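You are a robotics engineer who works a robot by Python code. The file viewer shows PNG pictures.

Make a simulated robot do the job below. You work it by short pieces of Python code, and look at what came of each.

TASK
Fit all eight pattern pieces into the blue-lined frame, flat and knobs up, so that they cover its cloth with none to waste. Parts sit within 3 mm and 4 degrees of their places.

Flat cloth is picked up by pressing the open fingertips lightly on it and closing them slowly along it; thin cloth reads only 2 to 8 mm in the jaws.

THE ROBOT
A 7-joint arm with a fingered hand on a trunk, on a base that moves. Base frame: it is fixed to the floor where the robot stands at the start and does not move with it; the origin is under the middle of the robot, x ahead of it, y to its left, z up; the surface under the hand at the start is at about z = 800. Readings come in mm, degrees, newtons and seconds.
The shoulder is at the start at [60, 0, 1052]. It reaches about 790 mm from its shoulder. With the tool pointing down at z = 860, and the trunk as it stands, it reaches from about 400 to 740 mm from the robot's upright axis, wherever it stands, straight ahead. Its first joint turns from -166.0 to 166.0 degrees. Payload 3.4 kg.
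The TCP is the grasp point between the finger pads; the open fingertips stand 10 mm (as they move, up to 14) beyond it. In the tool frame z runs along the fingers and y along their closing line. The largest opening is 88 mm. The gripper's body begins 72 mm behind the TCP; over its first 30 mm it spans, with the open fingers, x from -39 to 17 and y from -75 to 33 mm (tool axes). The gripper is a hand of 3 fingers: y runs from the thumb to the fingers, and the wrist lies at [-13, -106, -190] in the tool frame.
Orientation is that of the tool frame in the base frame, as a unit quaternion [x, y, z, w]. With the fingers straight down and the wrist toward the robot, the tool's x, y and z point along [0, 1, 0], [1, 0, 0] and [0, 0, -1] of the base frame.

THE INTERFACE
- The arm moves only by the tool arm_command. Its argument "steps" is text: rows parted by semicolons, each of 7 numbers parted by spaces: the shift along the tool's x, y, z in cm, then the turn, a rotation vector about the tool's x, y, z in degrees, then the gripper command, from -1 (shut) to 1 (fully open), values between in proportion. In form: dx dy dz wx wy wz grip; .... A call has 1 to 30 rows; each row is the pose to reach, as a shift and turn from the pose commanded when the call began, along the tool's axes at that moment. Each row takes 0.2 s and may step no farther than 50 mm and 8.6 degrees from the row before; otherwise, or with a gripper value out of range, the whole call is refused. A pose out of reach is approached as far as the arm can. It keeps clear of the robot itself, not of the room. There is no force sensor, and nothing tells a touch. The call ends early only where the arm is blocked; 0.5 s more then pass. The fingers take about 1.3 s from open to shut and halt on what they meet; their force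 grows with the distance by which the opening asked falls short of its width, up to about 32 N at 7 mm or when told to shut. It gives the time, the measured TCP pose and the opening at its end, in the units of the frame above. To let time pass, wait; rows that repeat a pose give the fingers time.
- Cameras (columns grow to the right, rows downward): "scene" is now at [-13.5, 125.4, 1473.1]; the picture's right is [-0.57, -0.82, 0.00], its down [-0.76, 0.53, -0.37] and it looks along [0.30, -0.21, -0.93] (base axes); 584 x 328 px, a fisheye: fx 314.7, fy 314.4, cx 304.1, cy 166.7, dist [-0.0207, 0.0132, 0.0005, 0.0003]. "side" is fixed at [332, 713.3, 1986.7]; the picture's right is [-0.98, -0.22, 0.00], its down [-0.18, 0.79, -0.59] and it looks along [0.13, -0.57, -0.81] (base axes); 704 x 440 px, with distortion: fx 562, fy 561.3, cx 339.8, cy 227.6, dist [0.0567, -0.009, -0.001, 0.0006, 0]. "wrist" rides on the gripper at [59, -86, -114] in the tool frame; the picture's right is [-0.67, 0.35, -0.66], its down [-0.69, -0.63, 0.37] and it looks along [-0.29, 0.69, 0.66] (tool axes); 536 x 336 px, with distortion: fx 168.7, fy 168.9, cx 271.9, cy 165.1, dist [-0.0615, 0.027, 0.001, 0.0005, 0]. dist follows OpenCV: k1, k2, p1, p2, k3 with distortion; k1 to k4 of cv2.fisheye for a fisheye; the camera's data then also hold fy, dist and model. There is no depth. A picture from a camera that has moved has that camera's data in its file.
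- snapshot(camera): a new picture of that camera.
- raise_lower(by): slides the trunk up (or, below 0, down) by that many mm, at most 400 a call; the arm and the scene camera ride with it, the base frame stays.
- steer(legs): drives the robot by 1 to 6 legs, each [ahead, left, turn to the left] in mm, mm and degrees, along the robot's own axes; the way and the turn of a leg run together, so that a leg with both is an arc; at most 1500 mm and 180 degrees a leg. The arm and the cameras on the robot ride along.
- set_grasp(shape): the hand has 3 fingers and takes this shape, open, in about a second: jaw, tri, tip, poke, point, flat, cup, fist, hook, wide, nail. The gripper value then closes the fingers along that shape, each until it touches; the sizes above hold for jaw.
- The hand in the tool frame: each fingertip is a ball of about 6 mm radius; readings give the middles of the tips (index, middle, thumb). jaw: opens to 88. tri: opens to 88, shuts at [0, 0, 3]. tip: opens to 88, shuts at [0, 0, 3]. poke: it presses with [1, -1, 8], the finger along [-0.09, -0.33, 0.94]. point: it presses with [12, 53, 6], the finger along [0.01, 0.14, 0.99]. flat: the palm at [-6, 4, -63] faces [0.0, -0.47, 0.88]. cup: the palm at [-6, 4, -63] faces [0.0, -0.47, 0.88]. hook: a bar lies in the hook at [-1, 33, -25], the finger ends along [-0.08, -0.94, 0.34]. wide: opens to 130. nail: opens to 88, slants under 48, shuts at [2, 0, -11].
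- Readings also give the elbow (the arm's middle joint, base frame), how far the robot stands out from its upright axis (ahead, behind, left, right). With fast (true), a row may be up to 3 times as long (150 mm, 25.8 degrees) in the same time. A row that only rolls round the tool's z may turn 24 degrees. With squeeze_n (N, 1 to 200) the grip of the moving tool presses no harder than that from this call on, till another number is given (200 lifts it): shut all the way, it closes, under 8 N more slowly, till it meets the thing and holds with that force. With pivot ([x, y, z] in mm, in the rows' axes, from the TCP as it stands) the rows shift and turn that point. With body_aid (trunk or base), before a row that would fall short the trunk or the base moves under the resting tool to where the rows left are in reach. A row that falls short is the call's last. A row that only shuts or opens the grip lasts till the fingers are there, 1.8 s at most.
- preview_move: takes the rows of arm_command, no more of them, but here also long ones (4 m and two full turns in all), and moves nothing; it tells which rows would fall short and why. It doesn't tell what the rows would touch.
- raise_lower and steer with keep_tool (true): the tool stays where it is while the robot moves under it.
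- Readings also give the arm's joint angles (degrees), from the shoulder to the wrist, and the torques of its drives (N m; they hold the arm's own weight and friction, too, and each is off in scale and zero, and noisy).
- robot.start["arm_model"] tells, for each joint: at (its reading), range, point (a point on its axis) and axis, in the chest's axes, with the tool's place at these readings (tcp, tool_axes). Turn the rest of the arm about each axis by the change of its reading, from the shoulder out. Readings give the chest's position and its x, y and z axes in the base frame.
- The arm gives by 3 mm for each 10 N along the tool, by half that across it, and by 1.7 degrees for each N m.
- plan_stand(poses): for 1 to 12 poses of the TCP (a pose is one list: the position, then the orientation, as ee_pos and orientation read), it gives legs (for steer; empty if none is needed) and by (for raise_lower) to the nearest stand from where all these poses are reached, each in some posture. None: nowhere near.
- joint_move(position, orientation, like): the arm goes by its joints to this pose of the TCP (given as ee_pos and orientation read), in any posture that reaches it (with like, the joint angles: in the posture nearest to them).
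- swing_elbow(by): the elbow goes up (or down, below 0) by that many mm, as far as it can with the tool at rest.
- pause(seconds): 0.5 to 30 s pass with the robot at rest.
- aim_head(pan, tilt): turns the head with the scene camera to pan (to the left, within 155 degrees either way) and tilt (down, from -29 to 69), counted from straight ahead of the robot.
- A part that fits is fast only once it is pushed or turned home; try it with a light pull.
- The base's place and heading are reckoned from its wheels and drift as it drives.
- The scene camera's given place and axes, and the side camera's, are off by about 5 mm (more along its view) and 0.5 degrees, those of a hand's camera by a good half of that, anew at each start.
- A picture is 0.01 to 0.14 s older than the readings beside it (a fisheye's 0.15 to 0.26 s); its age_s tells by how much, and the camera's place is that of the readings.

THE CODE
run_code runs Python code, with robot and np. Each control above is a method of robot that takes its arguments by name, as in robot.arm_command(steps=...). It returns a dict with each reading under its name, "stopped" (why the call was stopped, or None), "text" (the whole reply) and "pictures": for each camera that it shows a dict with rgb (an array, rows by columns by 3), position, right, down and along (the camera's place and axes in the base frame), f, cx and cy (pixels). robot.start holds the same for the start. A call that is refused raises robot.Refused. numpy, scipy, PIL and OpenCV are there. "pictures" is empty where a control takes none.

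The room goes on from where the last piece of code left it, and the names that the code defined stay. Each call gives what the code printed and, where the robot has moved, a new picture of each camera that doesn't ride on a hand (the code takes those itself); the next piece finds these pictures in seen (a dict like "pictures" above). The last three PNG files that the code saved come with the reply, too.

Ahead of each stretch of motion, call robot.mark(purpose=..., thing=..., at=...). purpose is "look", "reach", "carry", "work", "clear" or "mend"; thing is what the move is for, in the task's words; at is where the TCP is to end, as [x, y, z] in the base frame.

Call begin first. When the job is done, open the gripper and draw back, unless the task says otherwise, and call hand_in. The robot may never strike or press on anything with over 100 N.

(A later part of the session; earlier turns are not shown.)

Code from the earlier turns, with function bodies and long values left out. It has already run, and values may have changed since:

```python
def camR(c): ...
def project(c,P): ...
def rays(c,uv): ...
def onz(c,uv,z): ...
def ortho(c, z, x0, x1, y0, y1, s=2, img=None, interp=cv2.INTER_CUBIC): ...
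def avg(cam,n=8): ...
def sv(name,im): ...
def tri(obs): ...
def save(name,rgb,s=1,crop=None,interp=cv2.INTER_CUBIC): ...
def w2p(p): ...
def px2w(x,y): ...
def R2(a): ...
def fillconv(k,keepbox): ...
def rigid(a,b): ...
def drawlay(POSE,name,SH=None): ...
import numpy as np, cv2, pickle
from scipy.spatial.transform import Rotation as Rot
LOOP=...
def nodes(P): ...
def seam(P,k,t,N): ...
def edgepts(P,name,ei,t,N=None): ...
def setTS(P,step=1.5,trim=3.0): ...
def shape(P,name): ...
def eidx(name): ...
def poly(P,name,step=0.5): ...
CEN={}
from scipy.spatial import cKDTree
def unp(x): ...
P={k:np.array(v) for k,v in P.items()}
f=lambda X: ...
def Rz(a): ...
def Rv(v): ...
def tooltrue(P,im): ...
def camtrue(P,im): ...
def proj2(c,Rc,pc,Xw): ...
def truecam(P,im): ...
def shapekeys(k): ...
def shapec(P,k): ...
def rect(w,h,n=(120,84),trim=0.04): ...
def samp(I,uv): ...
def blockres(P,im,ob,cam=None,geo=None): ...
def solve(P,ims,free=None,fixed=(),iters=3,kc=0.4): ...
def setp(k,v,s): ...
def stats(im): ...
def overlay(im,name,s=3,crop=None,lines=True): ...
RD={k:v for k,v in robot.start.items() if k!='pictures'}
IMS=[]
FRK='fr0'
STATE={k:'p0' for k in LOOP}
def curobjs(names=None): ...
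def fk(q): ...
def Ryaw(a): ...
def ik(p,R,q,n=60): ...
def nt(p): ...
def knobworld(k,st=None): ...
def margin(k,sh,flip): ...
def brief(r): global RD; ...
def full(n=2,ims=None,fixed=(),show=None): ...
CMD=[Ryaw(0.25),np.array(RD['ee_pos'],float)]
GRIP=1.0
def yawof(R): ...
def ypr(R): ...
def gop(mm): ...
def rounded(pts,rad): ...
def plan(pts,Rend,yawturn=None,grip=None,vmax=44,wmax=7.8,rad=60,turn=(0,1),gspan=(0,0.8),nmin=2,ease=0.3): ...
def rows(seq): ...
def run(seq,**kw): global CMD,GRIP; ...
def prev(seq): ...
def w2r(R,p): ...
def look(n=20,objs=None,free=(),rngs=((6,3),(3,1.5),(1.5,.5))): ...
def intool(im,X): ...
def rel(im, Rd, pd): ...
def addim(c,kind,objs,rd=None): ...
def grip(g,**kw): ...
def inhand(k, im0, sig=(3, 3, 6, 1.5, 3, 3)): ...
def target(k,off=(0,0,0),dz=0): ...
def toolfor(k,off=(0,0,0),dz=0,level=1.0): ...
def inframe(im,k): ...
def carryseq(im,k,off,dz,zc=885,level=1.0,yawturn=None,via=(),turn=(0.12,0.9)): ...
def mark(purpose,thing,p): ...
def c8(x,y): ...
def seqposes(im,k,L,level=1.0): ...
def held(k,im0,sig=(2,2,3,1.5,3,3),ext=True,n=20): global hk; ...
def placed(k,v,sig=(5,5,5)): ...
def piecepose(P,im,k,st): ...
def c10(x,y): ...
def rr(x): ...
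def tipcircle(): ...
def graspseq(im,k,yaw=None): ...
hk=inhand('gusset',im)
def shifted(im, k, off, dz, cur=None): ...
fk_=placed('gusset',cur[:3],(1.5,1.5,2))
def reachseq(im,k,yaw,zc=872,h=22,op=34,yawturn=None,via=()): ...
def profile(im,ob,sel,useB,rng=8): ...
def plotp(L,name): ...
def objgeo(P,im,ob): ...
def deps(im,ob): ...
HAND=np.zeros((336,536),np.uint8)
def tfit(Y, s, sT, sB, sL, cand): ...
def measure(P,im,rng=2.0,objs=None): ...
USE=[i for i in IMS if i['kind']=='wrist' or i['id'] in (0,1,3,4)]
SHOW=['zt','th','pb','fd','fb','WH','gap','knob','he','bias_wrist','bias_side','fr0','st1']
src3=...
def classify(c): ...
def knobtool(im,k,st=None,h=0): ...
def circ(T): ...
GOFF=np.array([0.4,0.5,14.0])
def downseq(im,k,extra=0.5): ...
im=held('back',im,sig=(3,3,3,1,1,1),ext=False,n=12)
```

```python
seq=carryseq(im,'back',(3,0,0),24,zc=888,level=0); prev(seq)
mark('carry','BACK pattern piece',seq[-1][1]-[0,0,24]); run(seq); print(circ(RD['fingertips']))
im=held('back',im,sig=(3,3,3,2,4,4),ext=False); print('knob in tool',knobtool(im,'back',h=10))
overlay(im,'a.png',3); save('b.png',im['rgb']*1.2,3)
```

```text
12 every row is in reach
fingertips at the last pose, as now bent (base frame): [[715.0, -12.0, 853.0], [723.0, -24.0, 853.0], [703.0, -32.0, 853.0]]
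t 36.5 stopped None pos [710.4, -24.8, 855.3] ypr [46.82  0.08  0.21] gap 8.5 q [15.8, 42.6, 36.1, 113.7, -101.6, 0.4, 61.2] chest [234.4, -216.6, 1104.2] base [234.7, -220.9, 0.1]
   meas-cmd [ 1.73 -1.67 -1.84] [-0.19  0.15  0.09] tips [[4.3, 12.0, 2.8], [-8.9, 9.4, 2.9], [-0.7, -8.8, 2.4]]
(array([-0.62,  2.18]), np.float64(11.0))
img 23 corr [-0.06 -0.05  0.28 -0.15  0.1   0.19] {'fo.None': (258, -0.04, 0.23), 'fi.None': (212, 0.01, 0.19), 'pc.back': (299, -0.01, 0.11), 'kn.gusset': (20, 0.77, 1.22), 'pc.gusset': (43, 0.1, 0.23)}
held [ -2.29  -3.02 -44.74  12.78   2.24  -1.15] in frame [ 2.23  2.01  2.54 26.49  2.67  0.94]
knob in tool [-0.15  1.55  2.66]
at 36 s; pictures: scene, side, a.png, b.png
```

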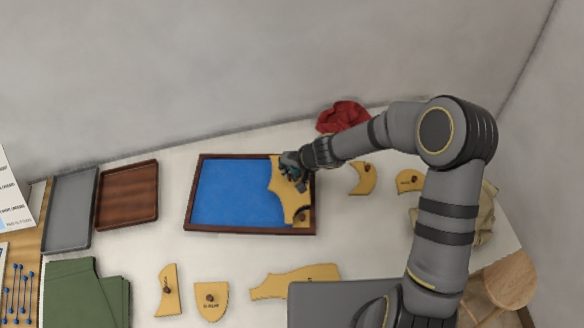

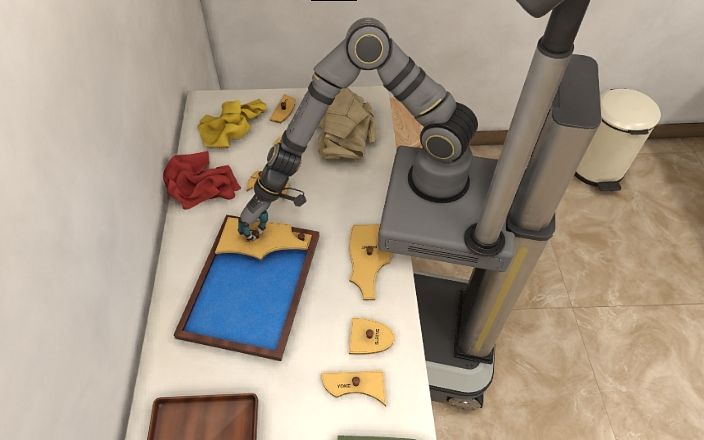

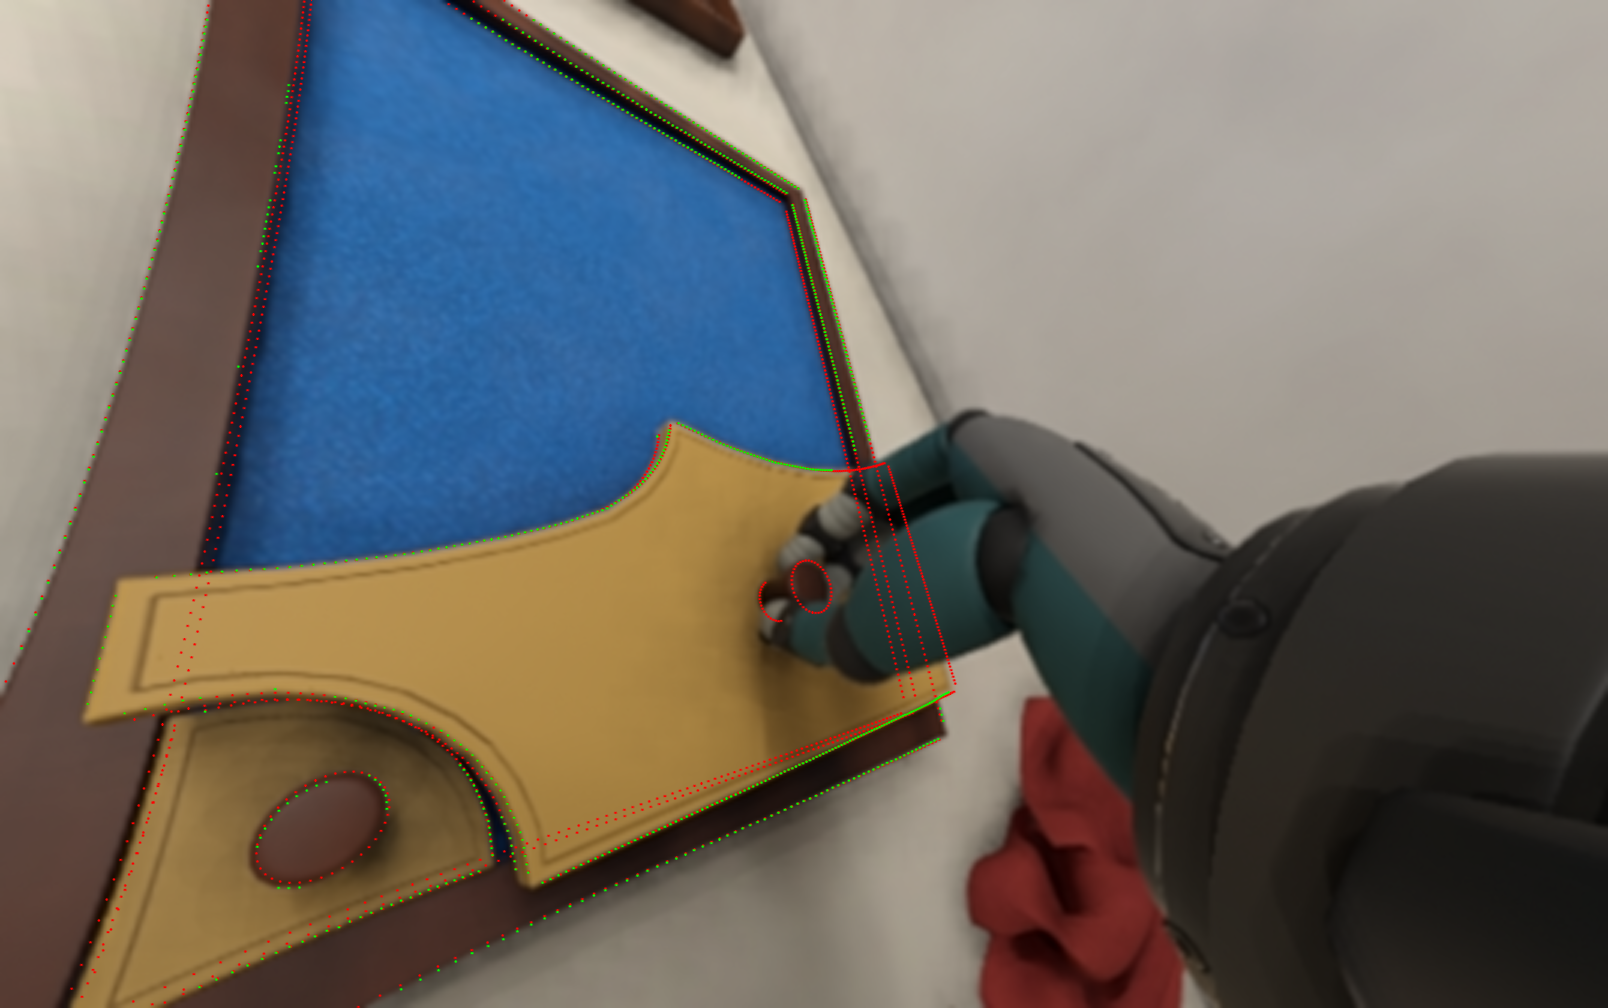

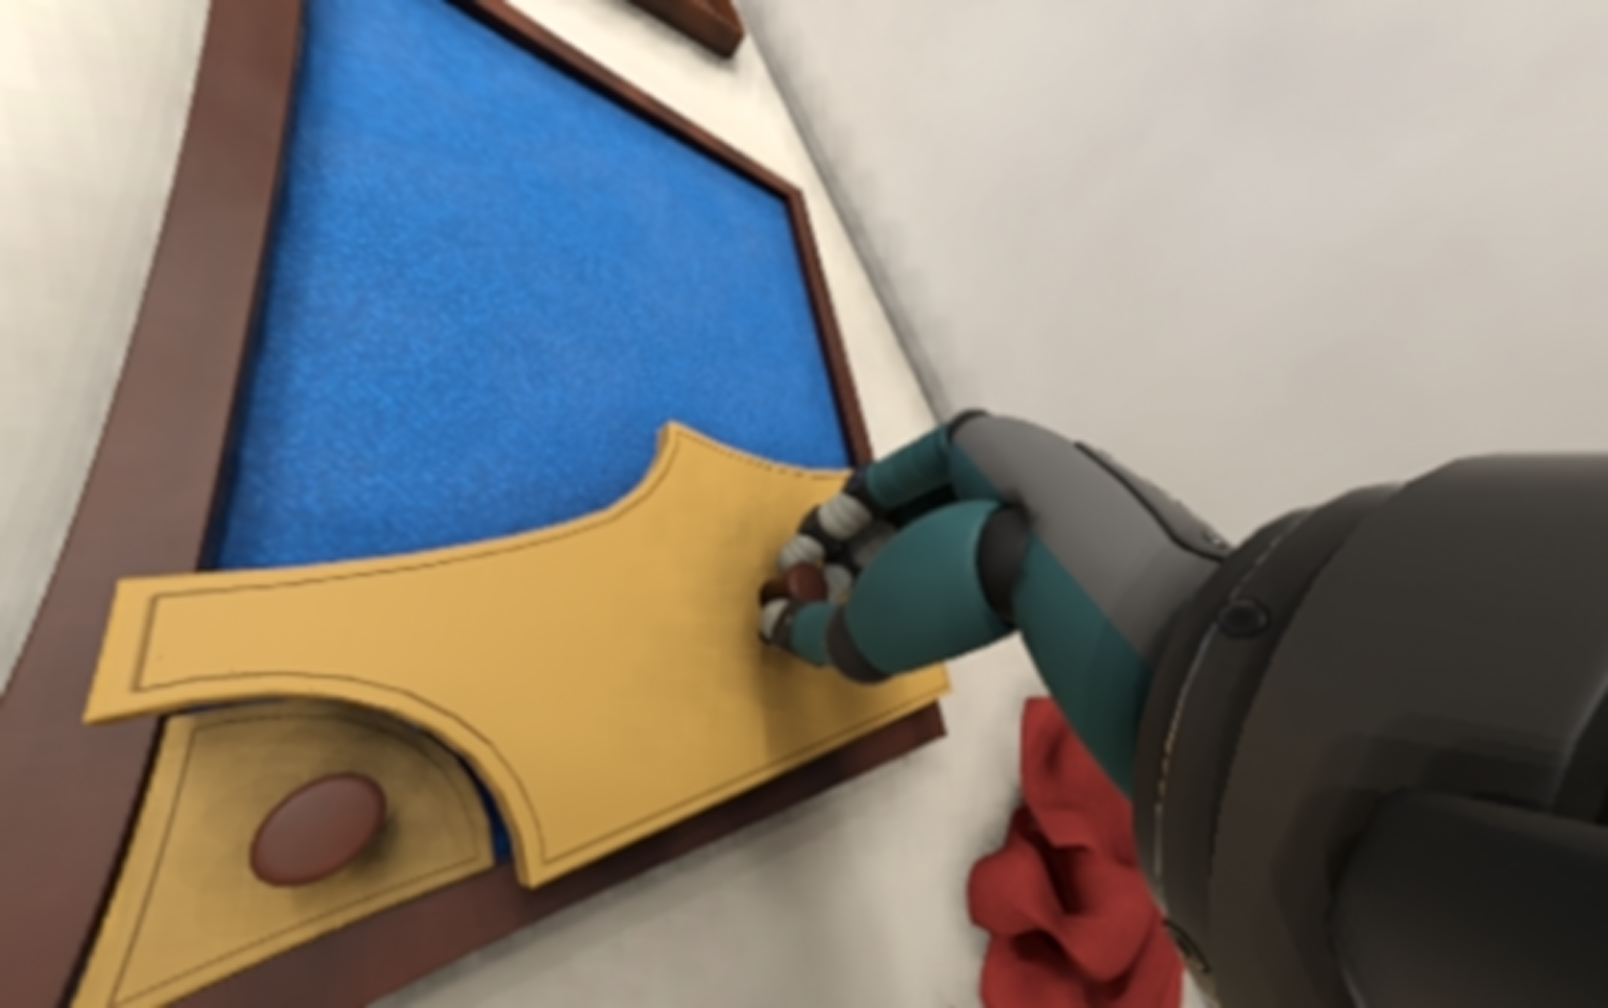

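```python
USE+=[i for i in IMS[21:] if i['kind']=='wrist']
HAND[:]=0
cv2.fillPoly(HAND,[(np.array([[1608,445],[1440,450],[1230,535],[1080,430],[975,400],[860,445],[805,500],[780,540],[775,575],[750,600],[745,640],[790,668],[860,695],[940,668],[1015,640],[1060,720],[1130,800],[1140,900],[1190,1008],[1608,1008]])/3).astype(np.int32)],1)
src3=src3.replace("if im['kind']!='wrist' or rng>2:","if im['kind']!='wrist' or rng>3:"); _H=HAND.copy(); exec(src3); HAND=_H
for j in range(2):
    for i in USE: measure(P,i,3 if i is im else 1.5)
    sd=solve(P,USE,kc=1.0,iters=2)
sd=full(3,USE,show=SHOW)
print(stats(im),P[hk],sd[hk],'\nin frame',inframe(im,'back'),'gusset',P[fk_],sd[fk_])
overlay(im,'a.png',5,(0,100,340,336)); overlay(im,'b.png',5,(40,0,340,180))
```

```text
zt [798.08] [0.41]
th [7.3] [0.05]
pb [-0.19] [0.03]
fd [14.76 18.77 11.96] [0.23 0.13 0.14]
fb [0.33 0.26] [0.2  0.07]
WH [320.05 220.07] [0.57 0.5 ]
gap [0.76 0.47] [0.1  0.21]
knob [ 6.97  8.04 17.45] [0.21 0.08 0.26]
he [ 2.79 -1.37 -2.77  0.02 -0.08  0.15] [0.38 0.39 0.27 0.04 0.04 0.1 ]
bias_wrist [ 0.01 -0.04] [0.03 0.02]
bias_side [0.04 0.1 ] [0.04 0.04]
fr0 [691.95  82.89  89.55] [1.03 1.13 0.12]
st1 [-1.52 -1.07 -0.19] [1.05 1.14 0.1 ]
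{'fo.None': (258, -0.04, 0.19), 'fi.None': (257, -0.0, 0.13), 'pc.back': (309, -0.02, 0.12), 'kn.gusset': (24, 0.2, 0.48), 'pc.gusset': (67, 0.01, 0.1)} [ -2.13  -3.12 -44.8   13.64   2.17  -1.77] [0.45 0.41 0.1  0.33 0.11 0.15] 
in frame [ 2.28  1.83  2.43 25.15  3.    0.29] gusset [-0.48 -0.39  0.09] [0.13 0.12 0.08]
at 36 s; pictures: a.png, b.png
```

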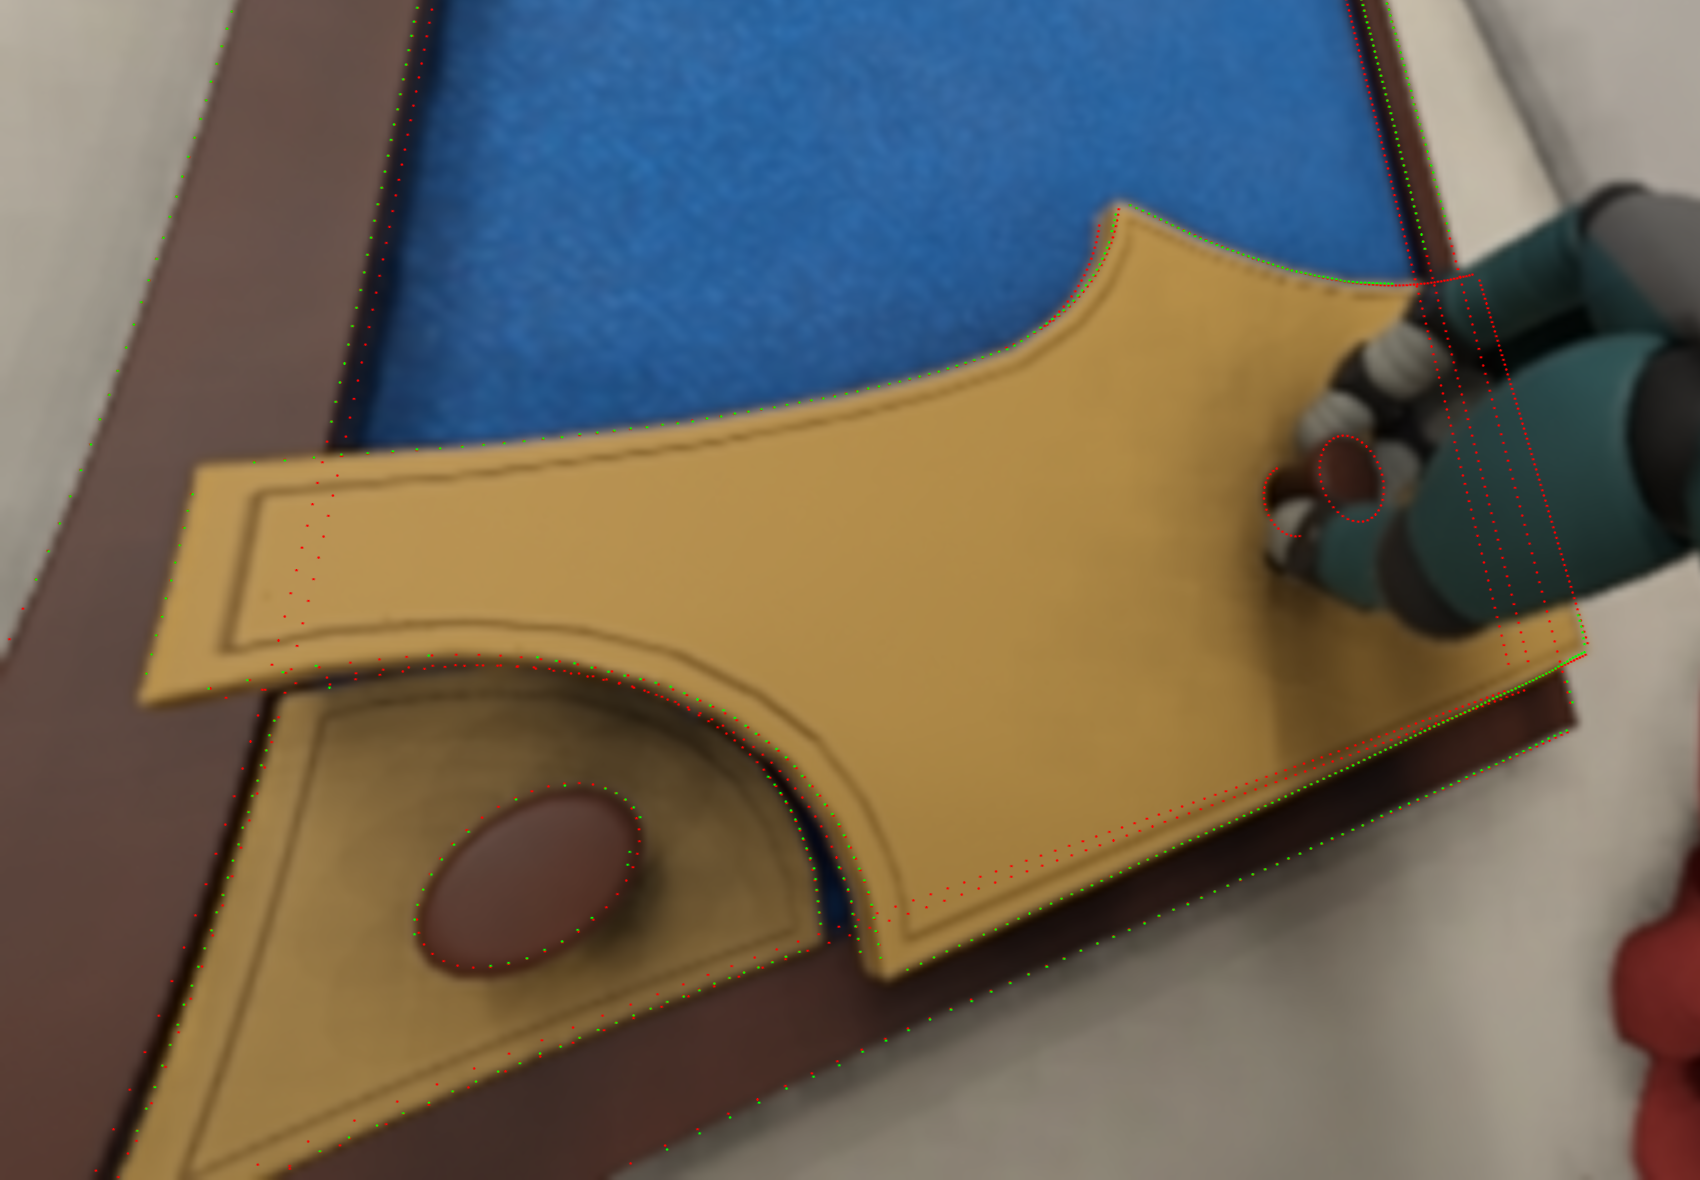

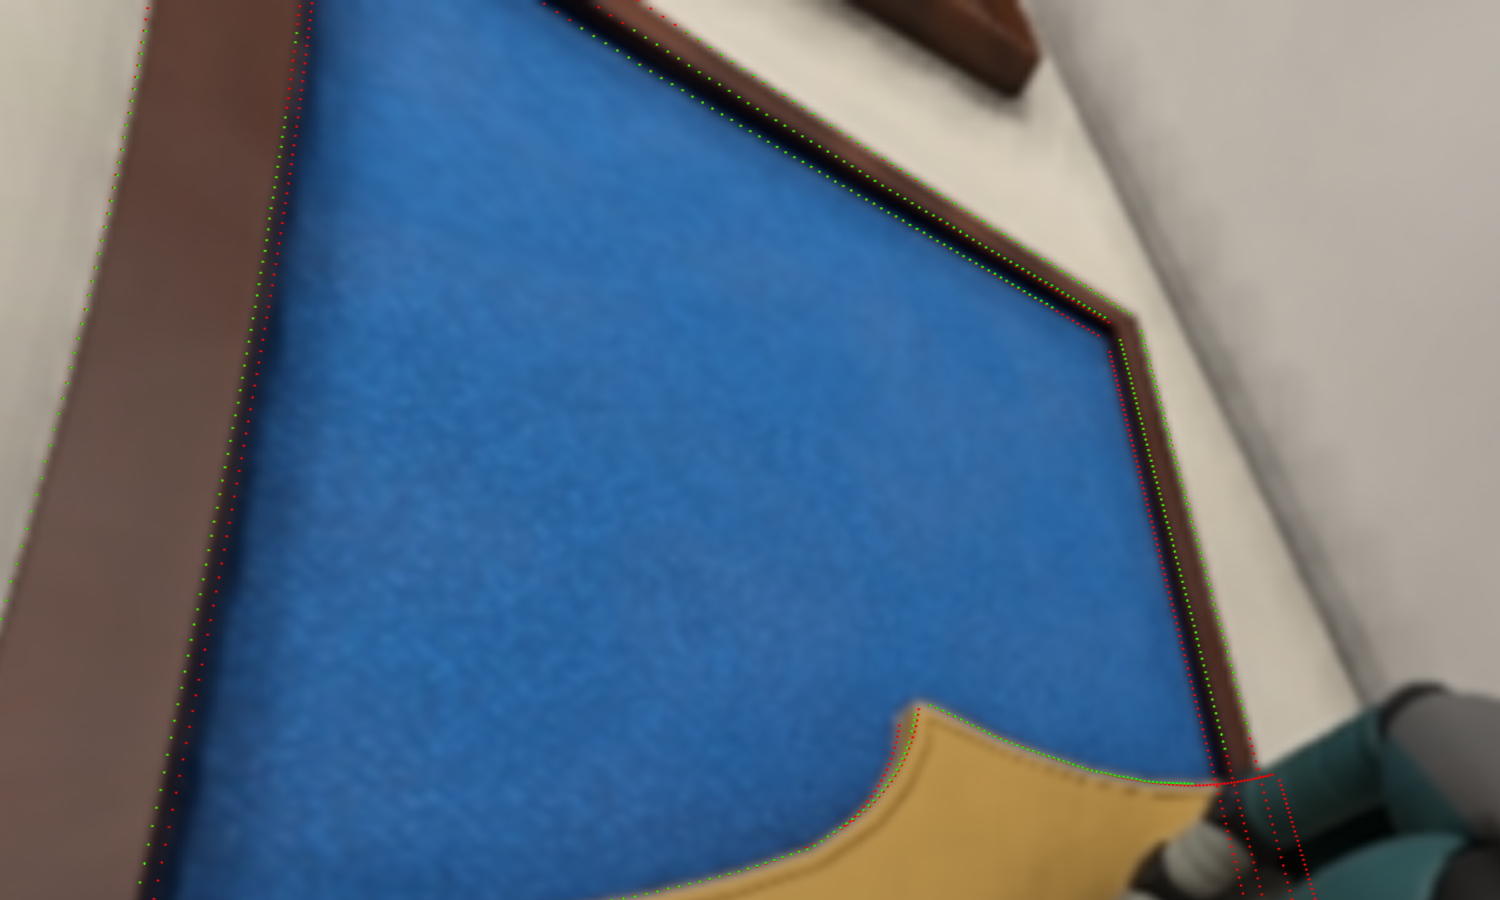

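```python
PL={}
def mkpoly():
    for k in LOOP: PL[k]=poly(P,k,0.5)
mkpoly()
def placedpoly(k,o): return (PL[k]-CEN[k])@R2(o[2]).T+CEN[k]+np.array(o[:2])
def sdist(A,B):
    # signed distance of points A to polygon B (positive outside)
    t=np.roll(B,-1,0)-np.roll(B,1,0); d,j=cKDTree(B).query(A); Bf=B.astype(np.float32)
    return np.array([-cv2.pointPolygonTest(Bf,(float(a[0]),float(a[1])),True) if dd<4 else dd for a,dd in zip(A,d)])
def clear(k,o,others=None):
    A=placedpoly(k,o); w,h=P['WH']/2; r={}
    for n,v in (('u-',A[:,0].min()+w),('u+',w-A[:,0].max()),('v-',A[:,1].min()+h),('v+',h-A[:,1].max())):
        if v<8: r[n]=round(float(v),2)
    for q in LOOP:
        oo=(others or {}).get(q, P[STATE[q]+'_'+q][:3] if STATE[q][0]=='f' else None)
        if q!=k and oo is not None:
            B=placedpoly(q,oo); v=min(sdist(A[::2],B).min(),sdist(B[::2],A).min())
            if v<8: r[q]=round(float(v),2)
    return r
for o in ((2,-0.47,0),(0,-.47,0),(-0.47,-.47,0)): print(o,clear('back',o))
def pose6(im,k,t):
    # commanded pose that puts the held piece at t=(du,dv,turn,dz,tilt_u,tilt_v) in the frame
    R,p=tooltrue(P,im); Rp,pp=piecepose(P,im,k,STATE[k]); R0,p0=target(k)
    Rt=R0@Rot.from_euler('XYZ',[t[4],t[5],t[2]],degrees=True).as_matrix(); pt=p0+R0@np.array([t[0],t[1],t[3]]); D=Rt@Rp.T
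    return rel(im,D@R,pt+D@(p-pp))+(GRIP,)
def lowest(k,t):
    X=np.c_[PL[k]-CEN[k],np.zeros(len(PL[k]))]@Rot.from_euler('XYZ',[t[4],t[5],t[2]],degrees=True).as_matrix().T; return round(X[:,2].min()+t[3],1),round(X[:,2].max()+t[3],1)
L=[(2.4,2,1.0,21,3,0),(2.5,2.2,0,15,3,0),(2.5,2.2,0,10,3,0),(2.5,2.0,0,7.5,3,0)]
print(lowest('back',L[-1])); run([pose6(im,'back',t) for t in L]); print(circ(RD['fingertips']))
im=held('back',im,sig=(2,2,2,1,2,2),ext=False)
overlay(im,'a.png',5,(0,100,340,336))
```

```text
(2, -0.47, 0) {'u-': 2.44, 'v-': -0.05, 'v+': 0.85, 'gusset': 0.89}
(0, -0.47, 0) {'u-': 0.44, 'v-': -0.05, 'v+': 0.85, 'gusset': 0.82}
(-0.47, -0.47, 0) {'u-': -0.03, 'v-': -0.05, 'v+': 0.85, 'gusset': 0.75}
(np.float64(3.0), np.float64(14.4))
t 37.6 stopped None pos [709.6, -24.7, 838.2] ypr [44.46 -0.23  0.34] gap 8.9 q [26.5, 53.7, 48.6, 113.6, -114.9, 12.0, 66.2] chest [234.4, -216.7, 1104.2] base [234.7, -220.9, 0.1]
   meas-cmd [ 1.13 -1.92 -1.29] [-0.04  0.04  0.17] tips [[4.3, 12.0, 2.8], [-8.9, 9.4, 2.9], [-0.7, -8.8, 2.4]]
(array([-0.62,  2.18]), np.float64(11.0))
img 24 corr [ 0.21  0.73 -0.2  -0.14  0.07  0.02] {'fo.None': (220, -0.06, 0.23), 'fi.None': (249, -0.01, 0.13), 'pc.back': (291, -0.02, 0.09), 'kn.gusset': (33, 0.29, 0.68), 'pc.gusset': (51, 0.04, 0.11)}
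held [ -2.03  -3.08 -45.61  13.56   2.39  -1.88] in frame [ 1.96  1.29 -0.71  6.9   3.08  0.01]
at 38 s; pictures: scene, side, a.png
```

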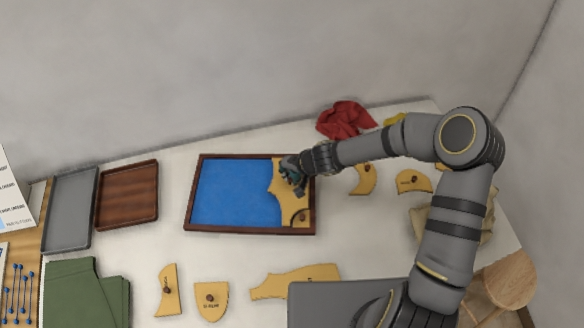

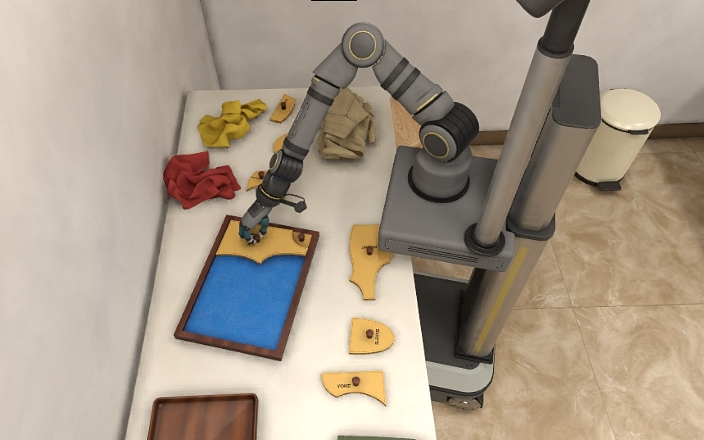

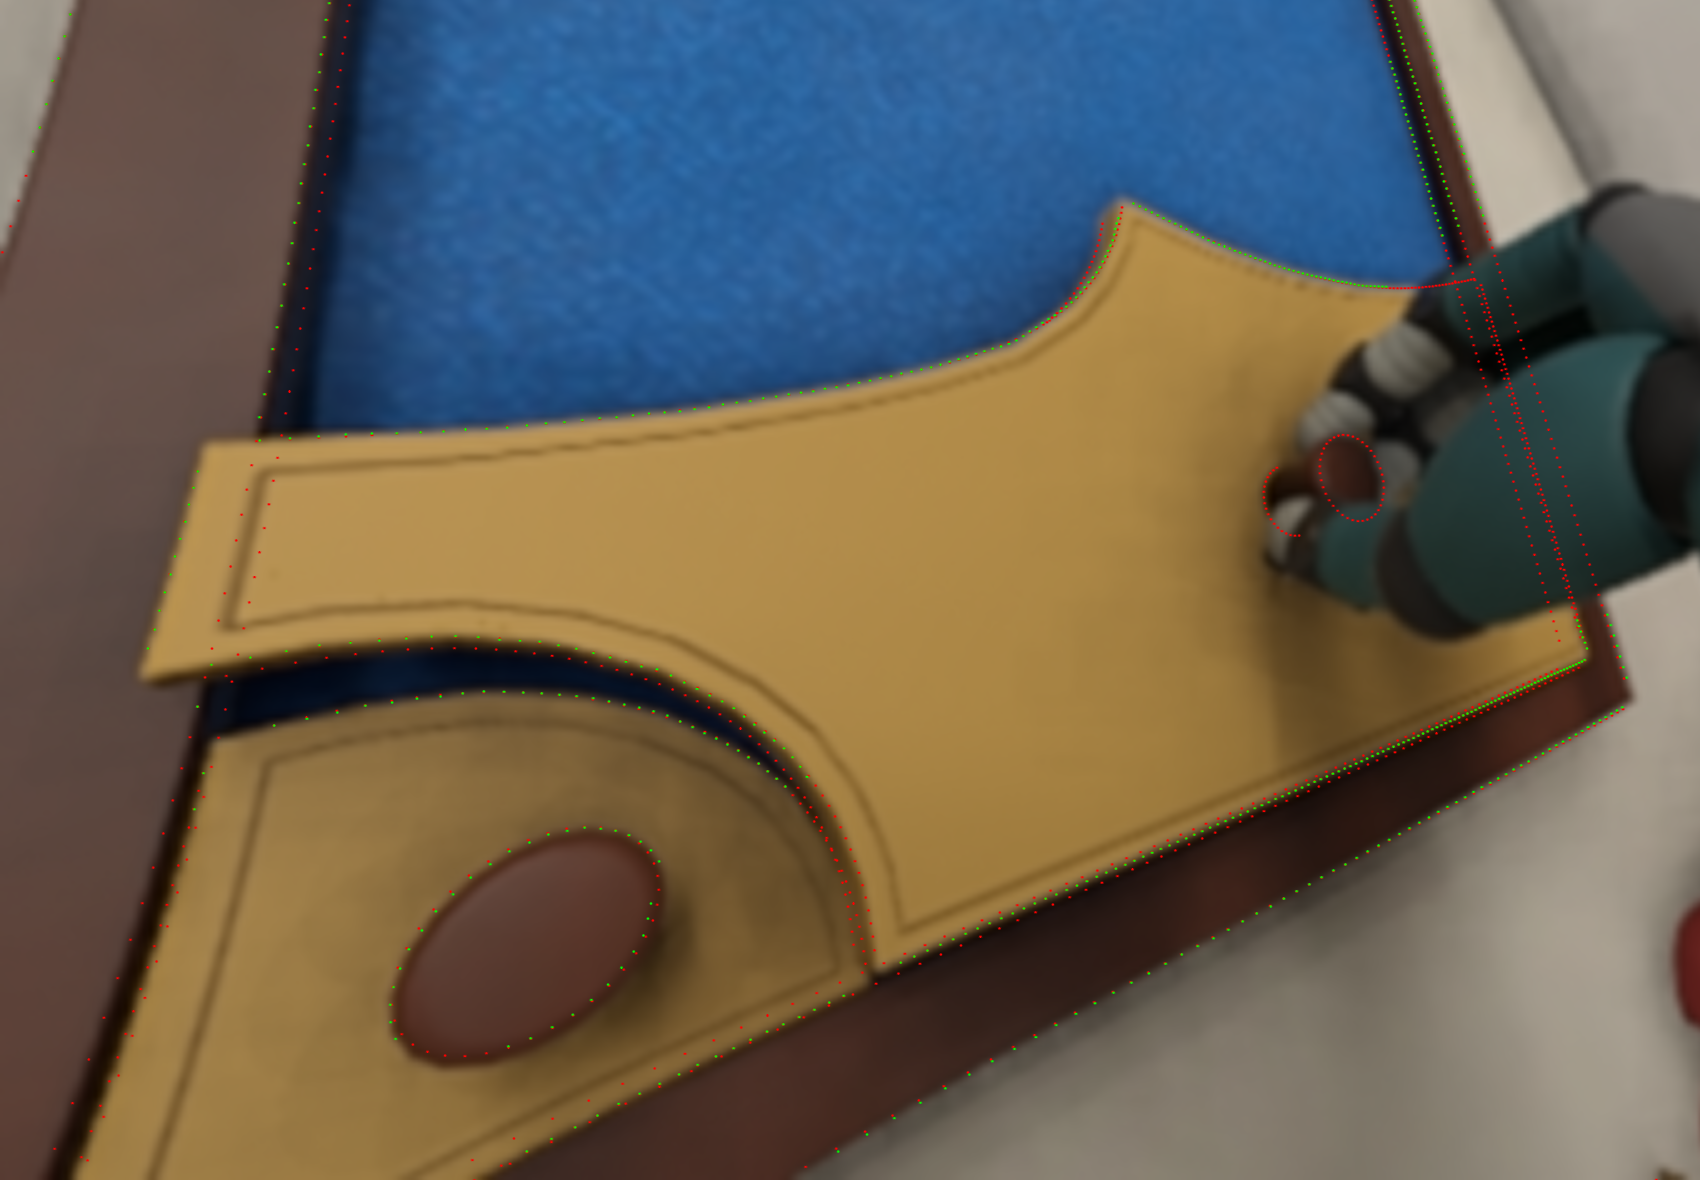

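```python
L=[(2.0,0.3,-0.1,6.5,3,0),(2.0,-0.9,0,6.0,3,0),(1.8,-0.9,0,4.2,2,0),(1.6,-0.8,0,2.2,1,0),(1.5,-0.7,0,0.6,0,0)]
run([pose6(im,'back',t) for t in L]); print(circ(RD['fingertips']))
im=held('back',im,sig=(2,2,2,1,2,2),ext=False)
overlay(im,'a.png',5,(0,100,340,336))
```

```text
t 39.1 stopped None pos [711.9, -24.8, 831.3] ypr [45.22 -2.38 -1.87] gap 9.0 q [31.0, 59.6, 53.4, 114.6, -125.5, 17.6, 69.1] chest [234.2, -216.9, 1104.2] base [234.7, -220.9, 0.1]
   meas-cmd [ 2.15 -1.49 -1.68] [-0.11  0.02  0.16] tips [[4.4, 11.0, 3.5], [-8.9, 9.4, 2.9], [-1.0, -9.6, 1.9]]
(array([-1.2 ,  1.46]), np.float64(11.1))
img 25 corr [-0.04  1.04  0.33 -0.08  0.03  0.16] {'fo.None': (184, -0.08, 0.2), 'fi.None': (241, -0.02, 0.1), 'pc.back': (275, -0.01, 0.07), 'kn.gusset': (31, 0.45, 0.98), 'pc.gusset': (57, 0.07, 0.15)}
held [ -1.84  -2.89 -45.48  13.35   2.08  -1.86] in frame [ 1.16 -1.34  0.07  0.83 -0.11 -0.11]
at 39 s; pictures: scene, side, a.png
```

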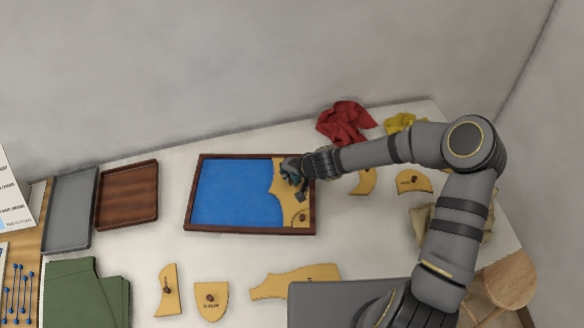

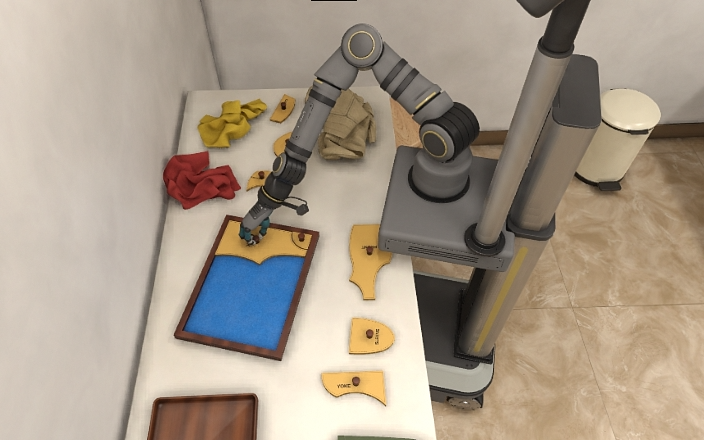

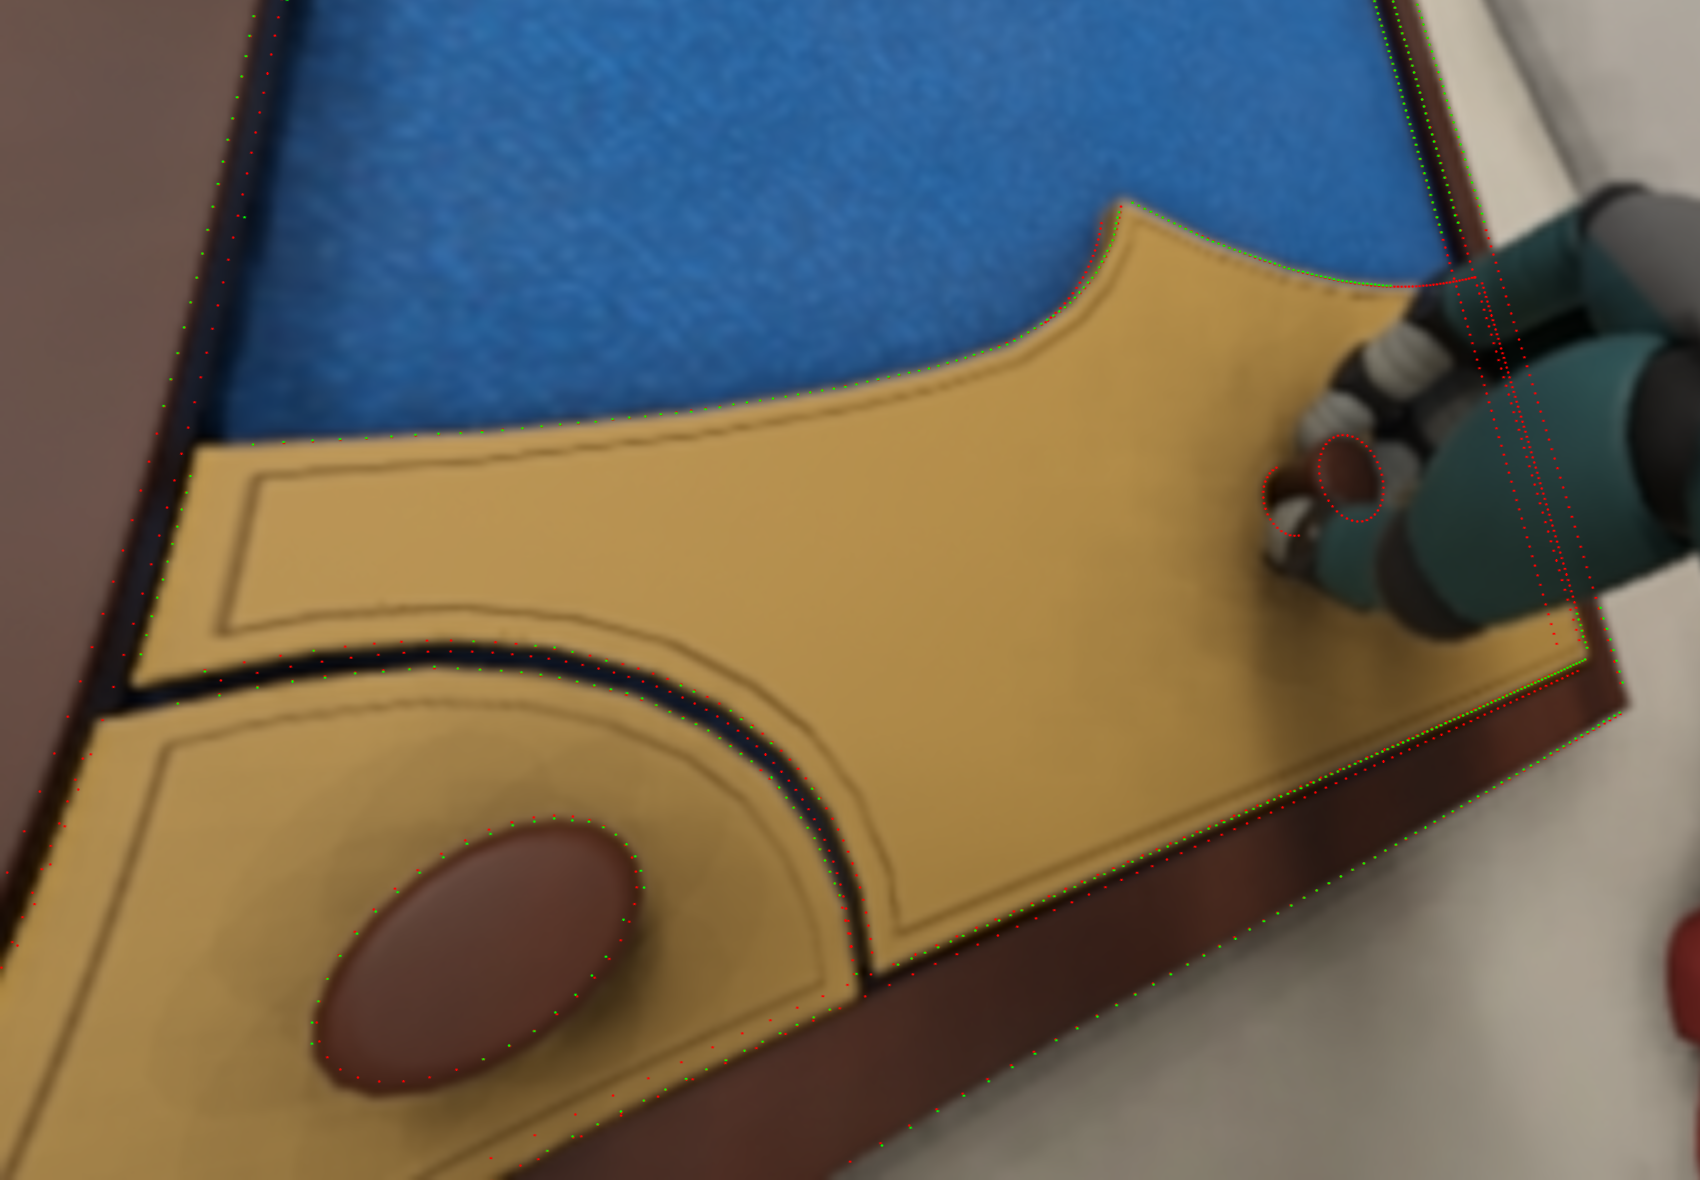

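```python
USE+=[IMS[24],IMS[25]]
sd=full(3,USE,show=SHOW)
print(stats(im),'\nin frame',inframe(im,'back'),'gusset',P[fk_],sd[fk_])
def framecheck():
    s=addim(avg('side',8),'side',[('fo',None,None)]); r=[]
    for i in (IMS[3],s):
        old=i['fr']; setp('frT',P[FRK],5); i['fr']='frT'; M=i['M']; ob=i['objs']; w=i.get('w',1); i['M']={}; i['objs']=[('fo',None,None)]; i['w']=1
        for j in range(2): measure(P,i,1.5); solve(P,[i],free=['frT'],iters=2)
        r.append(P['frT'].copy()); i['fr']=old; i['M']=M; i['objs']=ob; i['w']=w
    print('frame shift since start',r[1]-r[0]); return s
framecheck()
overlay(im,'a.png',5,(0,100,340,336))
```

```text
zt [798.15] [0.38]
th [7.31] [0.05]
pb [-0.2] [0.02]
fd [15.04 18.77 12.08] [0.1  0.13 0.12]
fb [0.67 0.27] [0.06 0.07]
WH [319.57 219.28] [0.44 0.33]
gap [0.99 0.11] [0.08 0.12]
knob [ 6.94  7.95 17.55] [0.21 0.05 0.25]
he [ 2.62 -1.39 -2.7   0.02 -0.07  0.14] [0.36 0.37 0.25 0.04 0.04 0.09]
bias_wrist [ 0.03 -0.02] [0.03 0.02]
bias_side [0.06 0.08] [0.04 0.04]
fr0 [691.77  82.85  89.57] [1.01 1.11 0.12]
st1 [-1.61 -1.16 -0.17] [1.03 1.12 0.1 ]
{'fo.None': (185, -0.07, 0.18), 'fi.None': (241, -0.0, 0.08), 'pc.back': (277, -0.0, 0.06), 'kn.gusset': (30, 0.27, 0.59), 'pc.gusset': (56, 0.02, 0.12)} 
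in frame [ 1.1  -1.35  0.06  0.35 -0.09 -0.23] gusset [-0.38 -0.48  0.14] [0.11 0.11 0.06]
frame shift since start [ 0.   -0.03 -0.  ]
at 39 s; pictures: a.png
```

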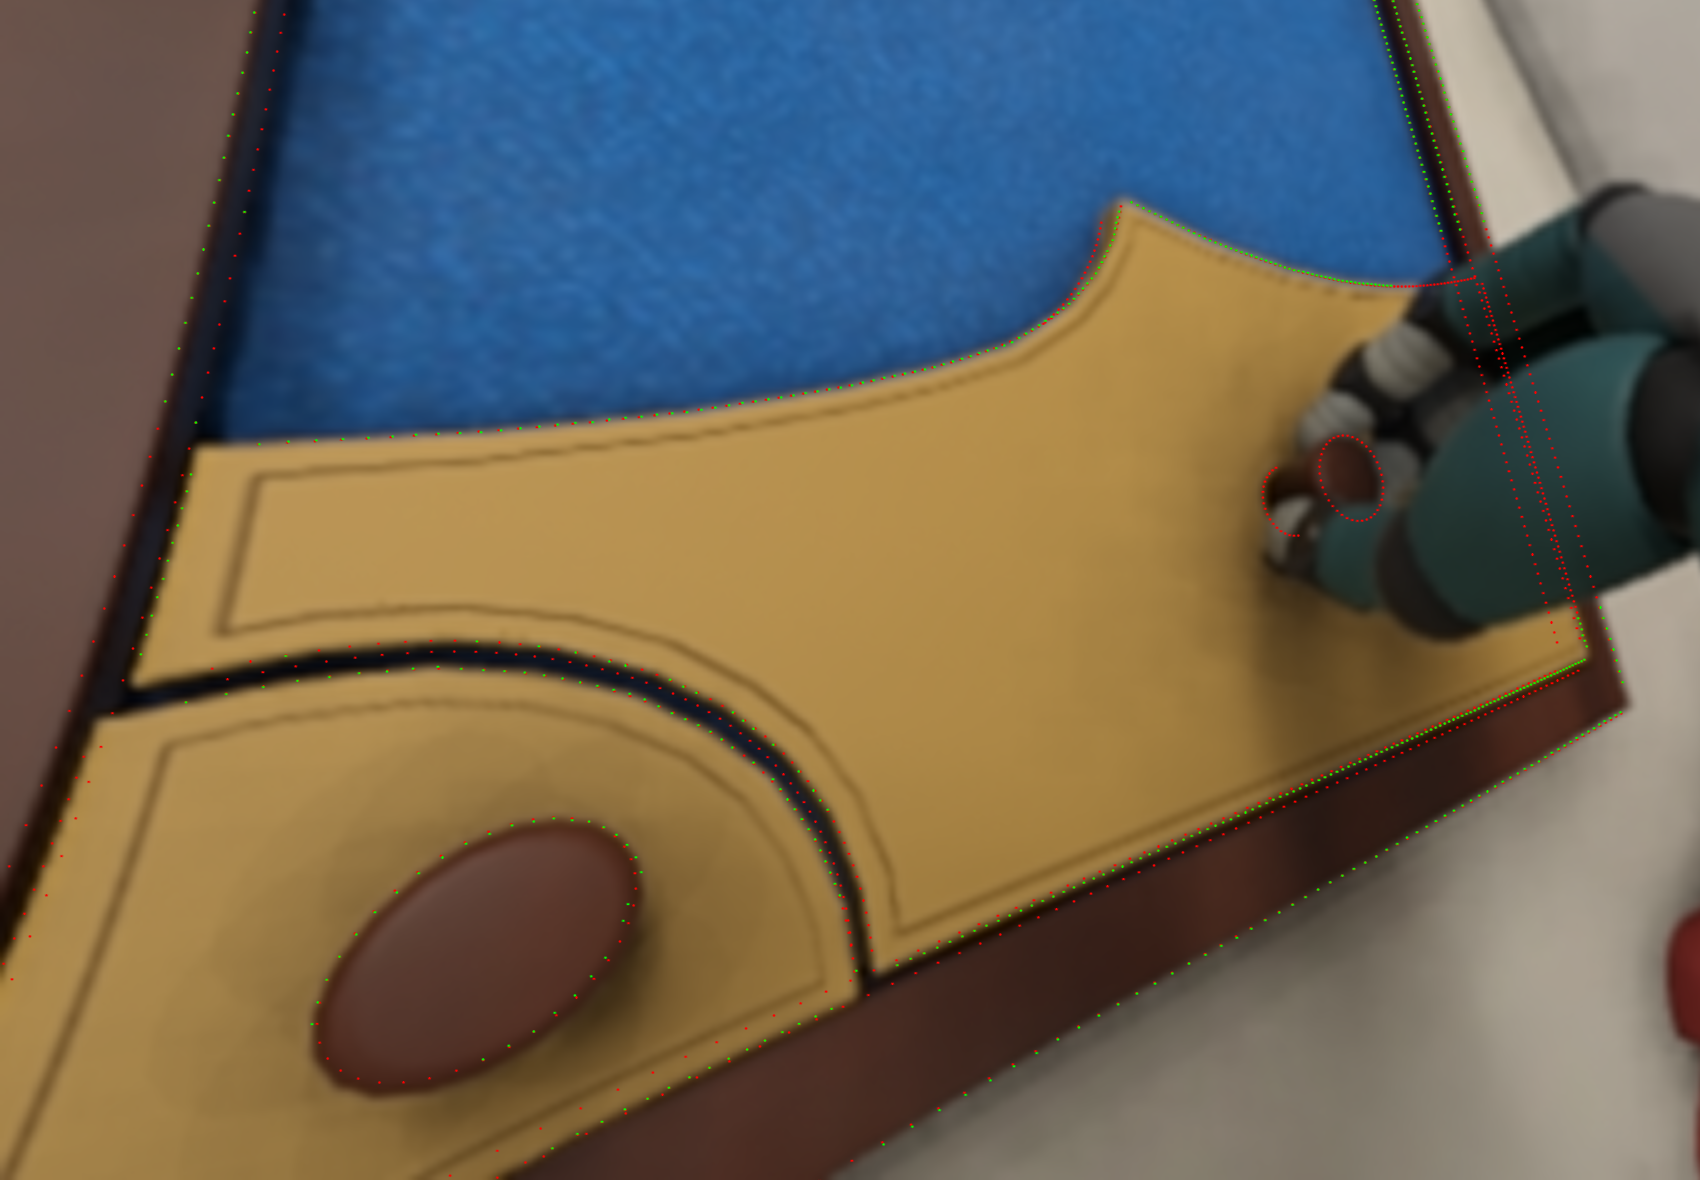

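```python
L=[(0.1,-1.2,0,0.3,0,0),(-1.1,-1.15,0,0.1,0,0)]
run([pose6(im,'back',t) for t in L])
mark('clear','BACK pattern piece',CMD[1]+[0,0,35])
run([(CMD[0],CMD[1],gop(30))])
fk_=placed('back',[-1,-1,0],(2,2,2))
im=look(free=[fk_],rngs=((3,1.5),(1.5,.5),(1.5,.4))); print(P[fk_])
overlay(im,'a.png',5,(0,100,340,336))
```

```text
t 39.7 stopped None pos [711.9, -27.4, 832.0] ypr [45.22 -2.38 -1.87] gap 9.0 q [31.3, 59.5, 53.5, 114.8, -125.6, 17.5, 69.1] chest [234.4, -216.7, 1104.2] base [234.7, -220.9, 0.1]
   meas-cmd [ 2.34 -1.96 -0.74] [ 0.12 -0.07  0.22] tips [[4.4, 11.0, 3.5], [-8.9, 9.4, 2.9], [-1.0, -9.6, 1.9]]
t 41.1 stopped None pos [711.9, -27.6, 832.3] ypr [45.22 -2.38 -1.87] gap 29.6 q [31.3, 59.4, 53.5, 114.8, -125.5, 17.4, 69.1] chest [234.3, -216.7, 1104.2] base [234.7, -220.9, 0.1]
   meas-cmd [ 2.34 -2.16 -0.44] [ 0.12 -0.07  0.22] tips [[5.1, 20.9, 2.7], [-9.5, 21.6, 3.2], [0.0, -21.7, 1.6]]
img 27 corr [-0.09  1.17 -0.52  0.14 -0.05  0.04] {'fo.None': (185, 0.0, 0.14), 'fi.None': (238, -0.04, 0.11), 'pc.back': (258, -0.05, 0.13), 'kn.back': (7, 0.17, 0.25), 'pc.gusset': (25, 0.01, 0.09), 'kn.gusset': (29, 0.36, 0.73)}
[-0.26 -1.27  0.01]
at 41 s; pictures: scene, side, a.png
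```

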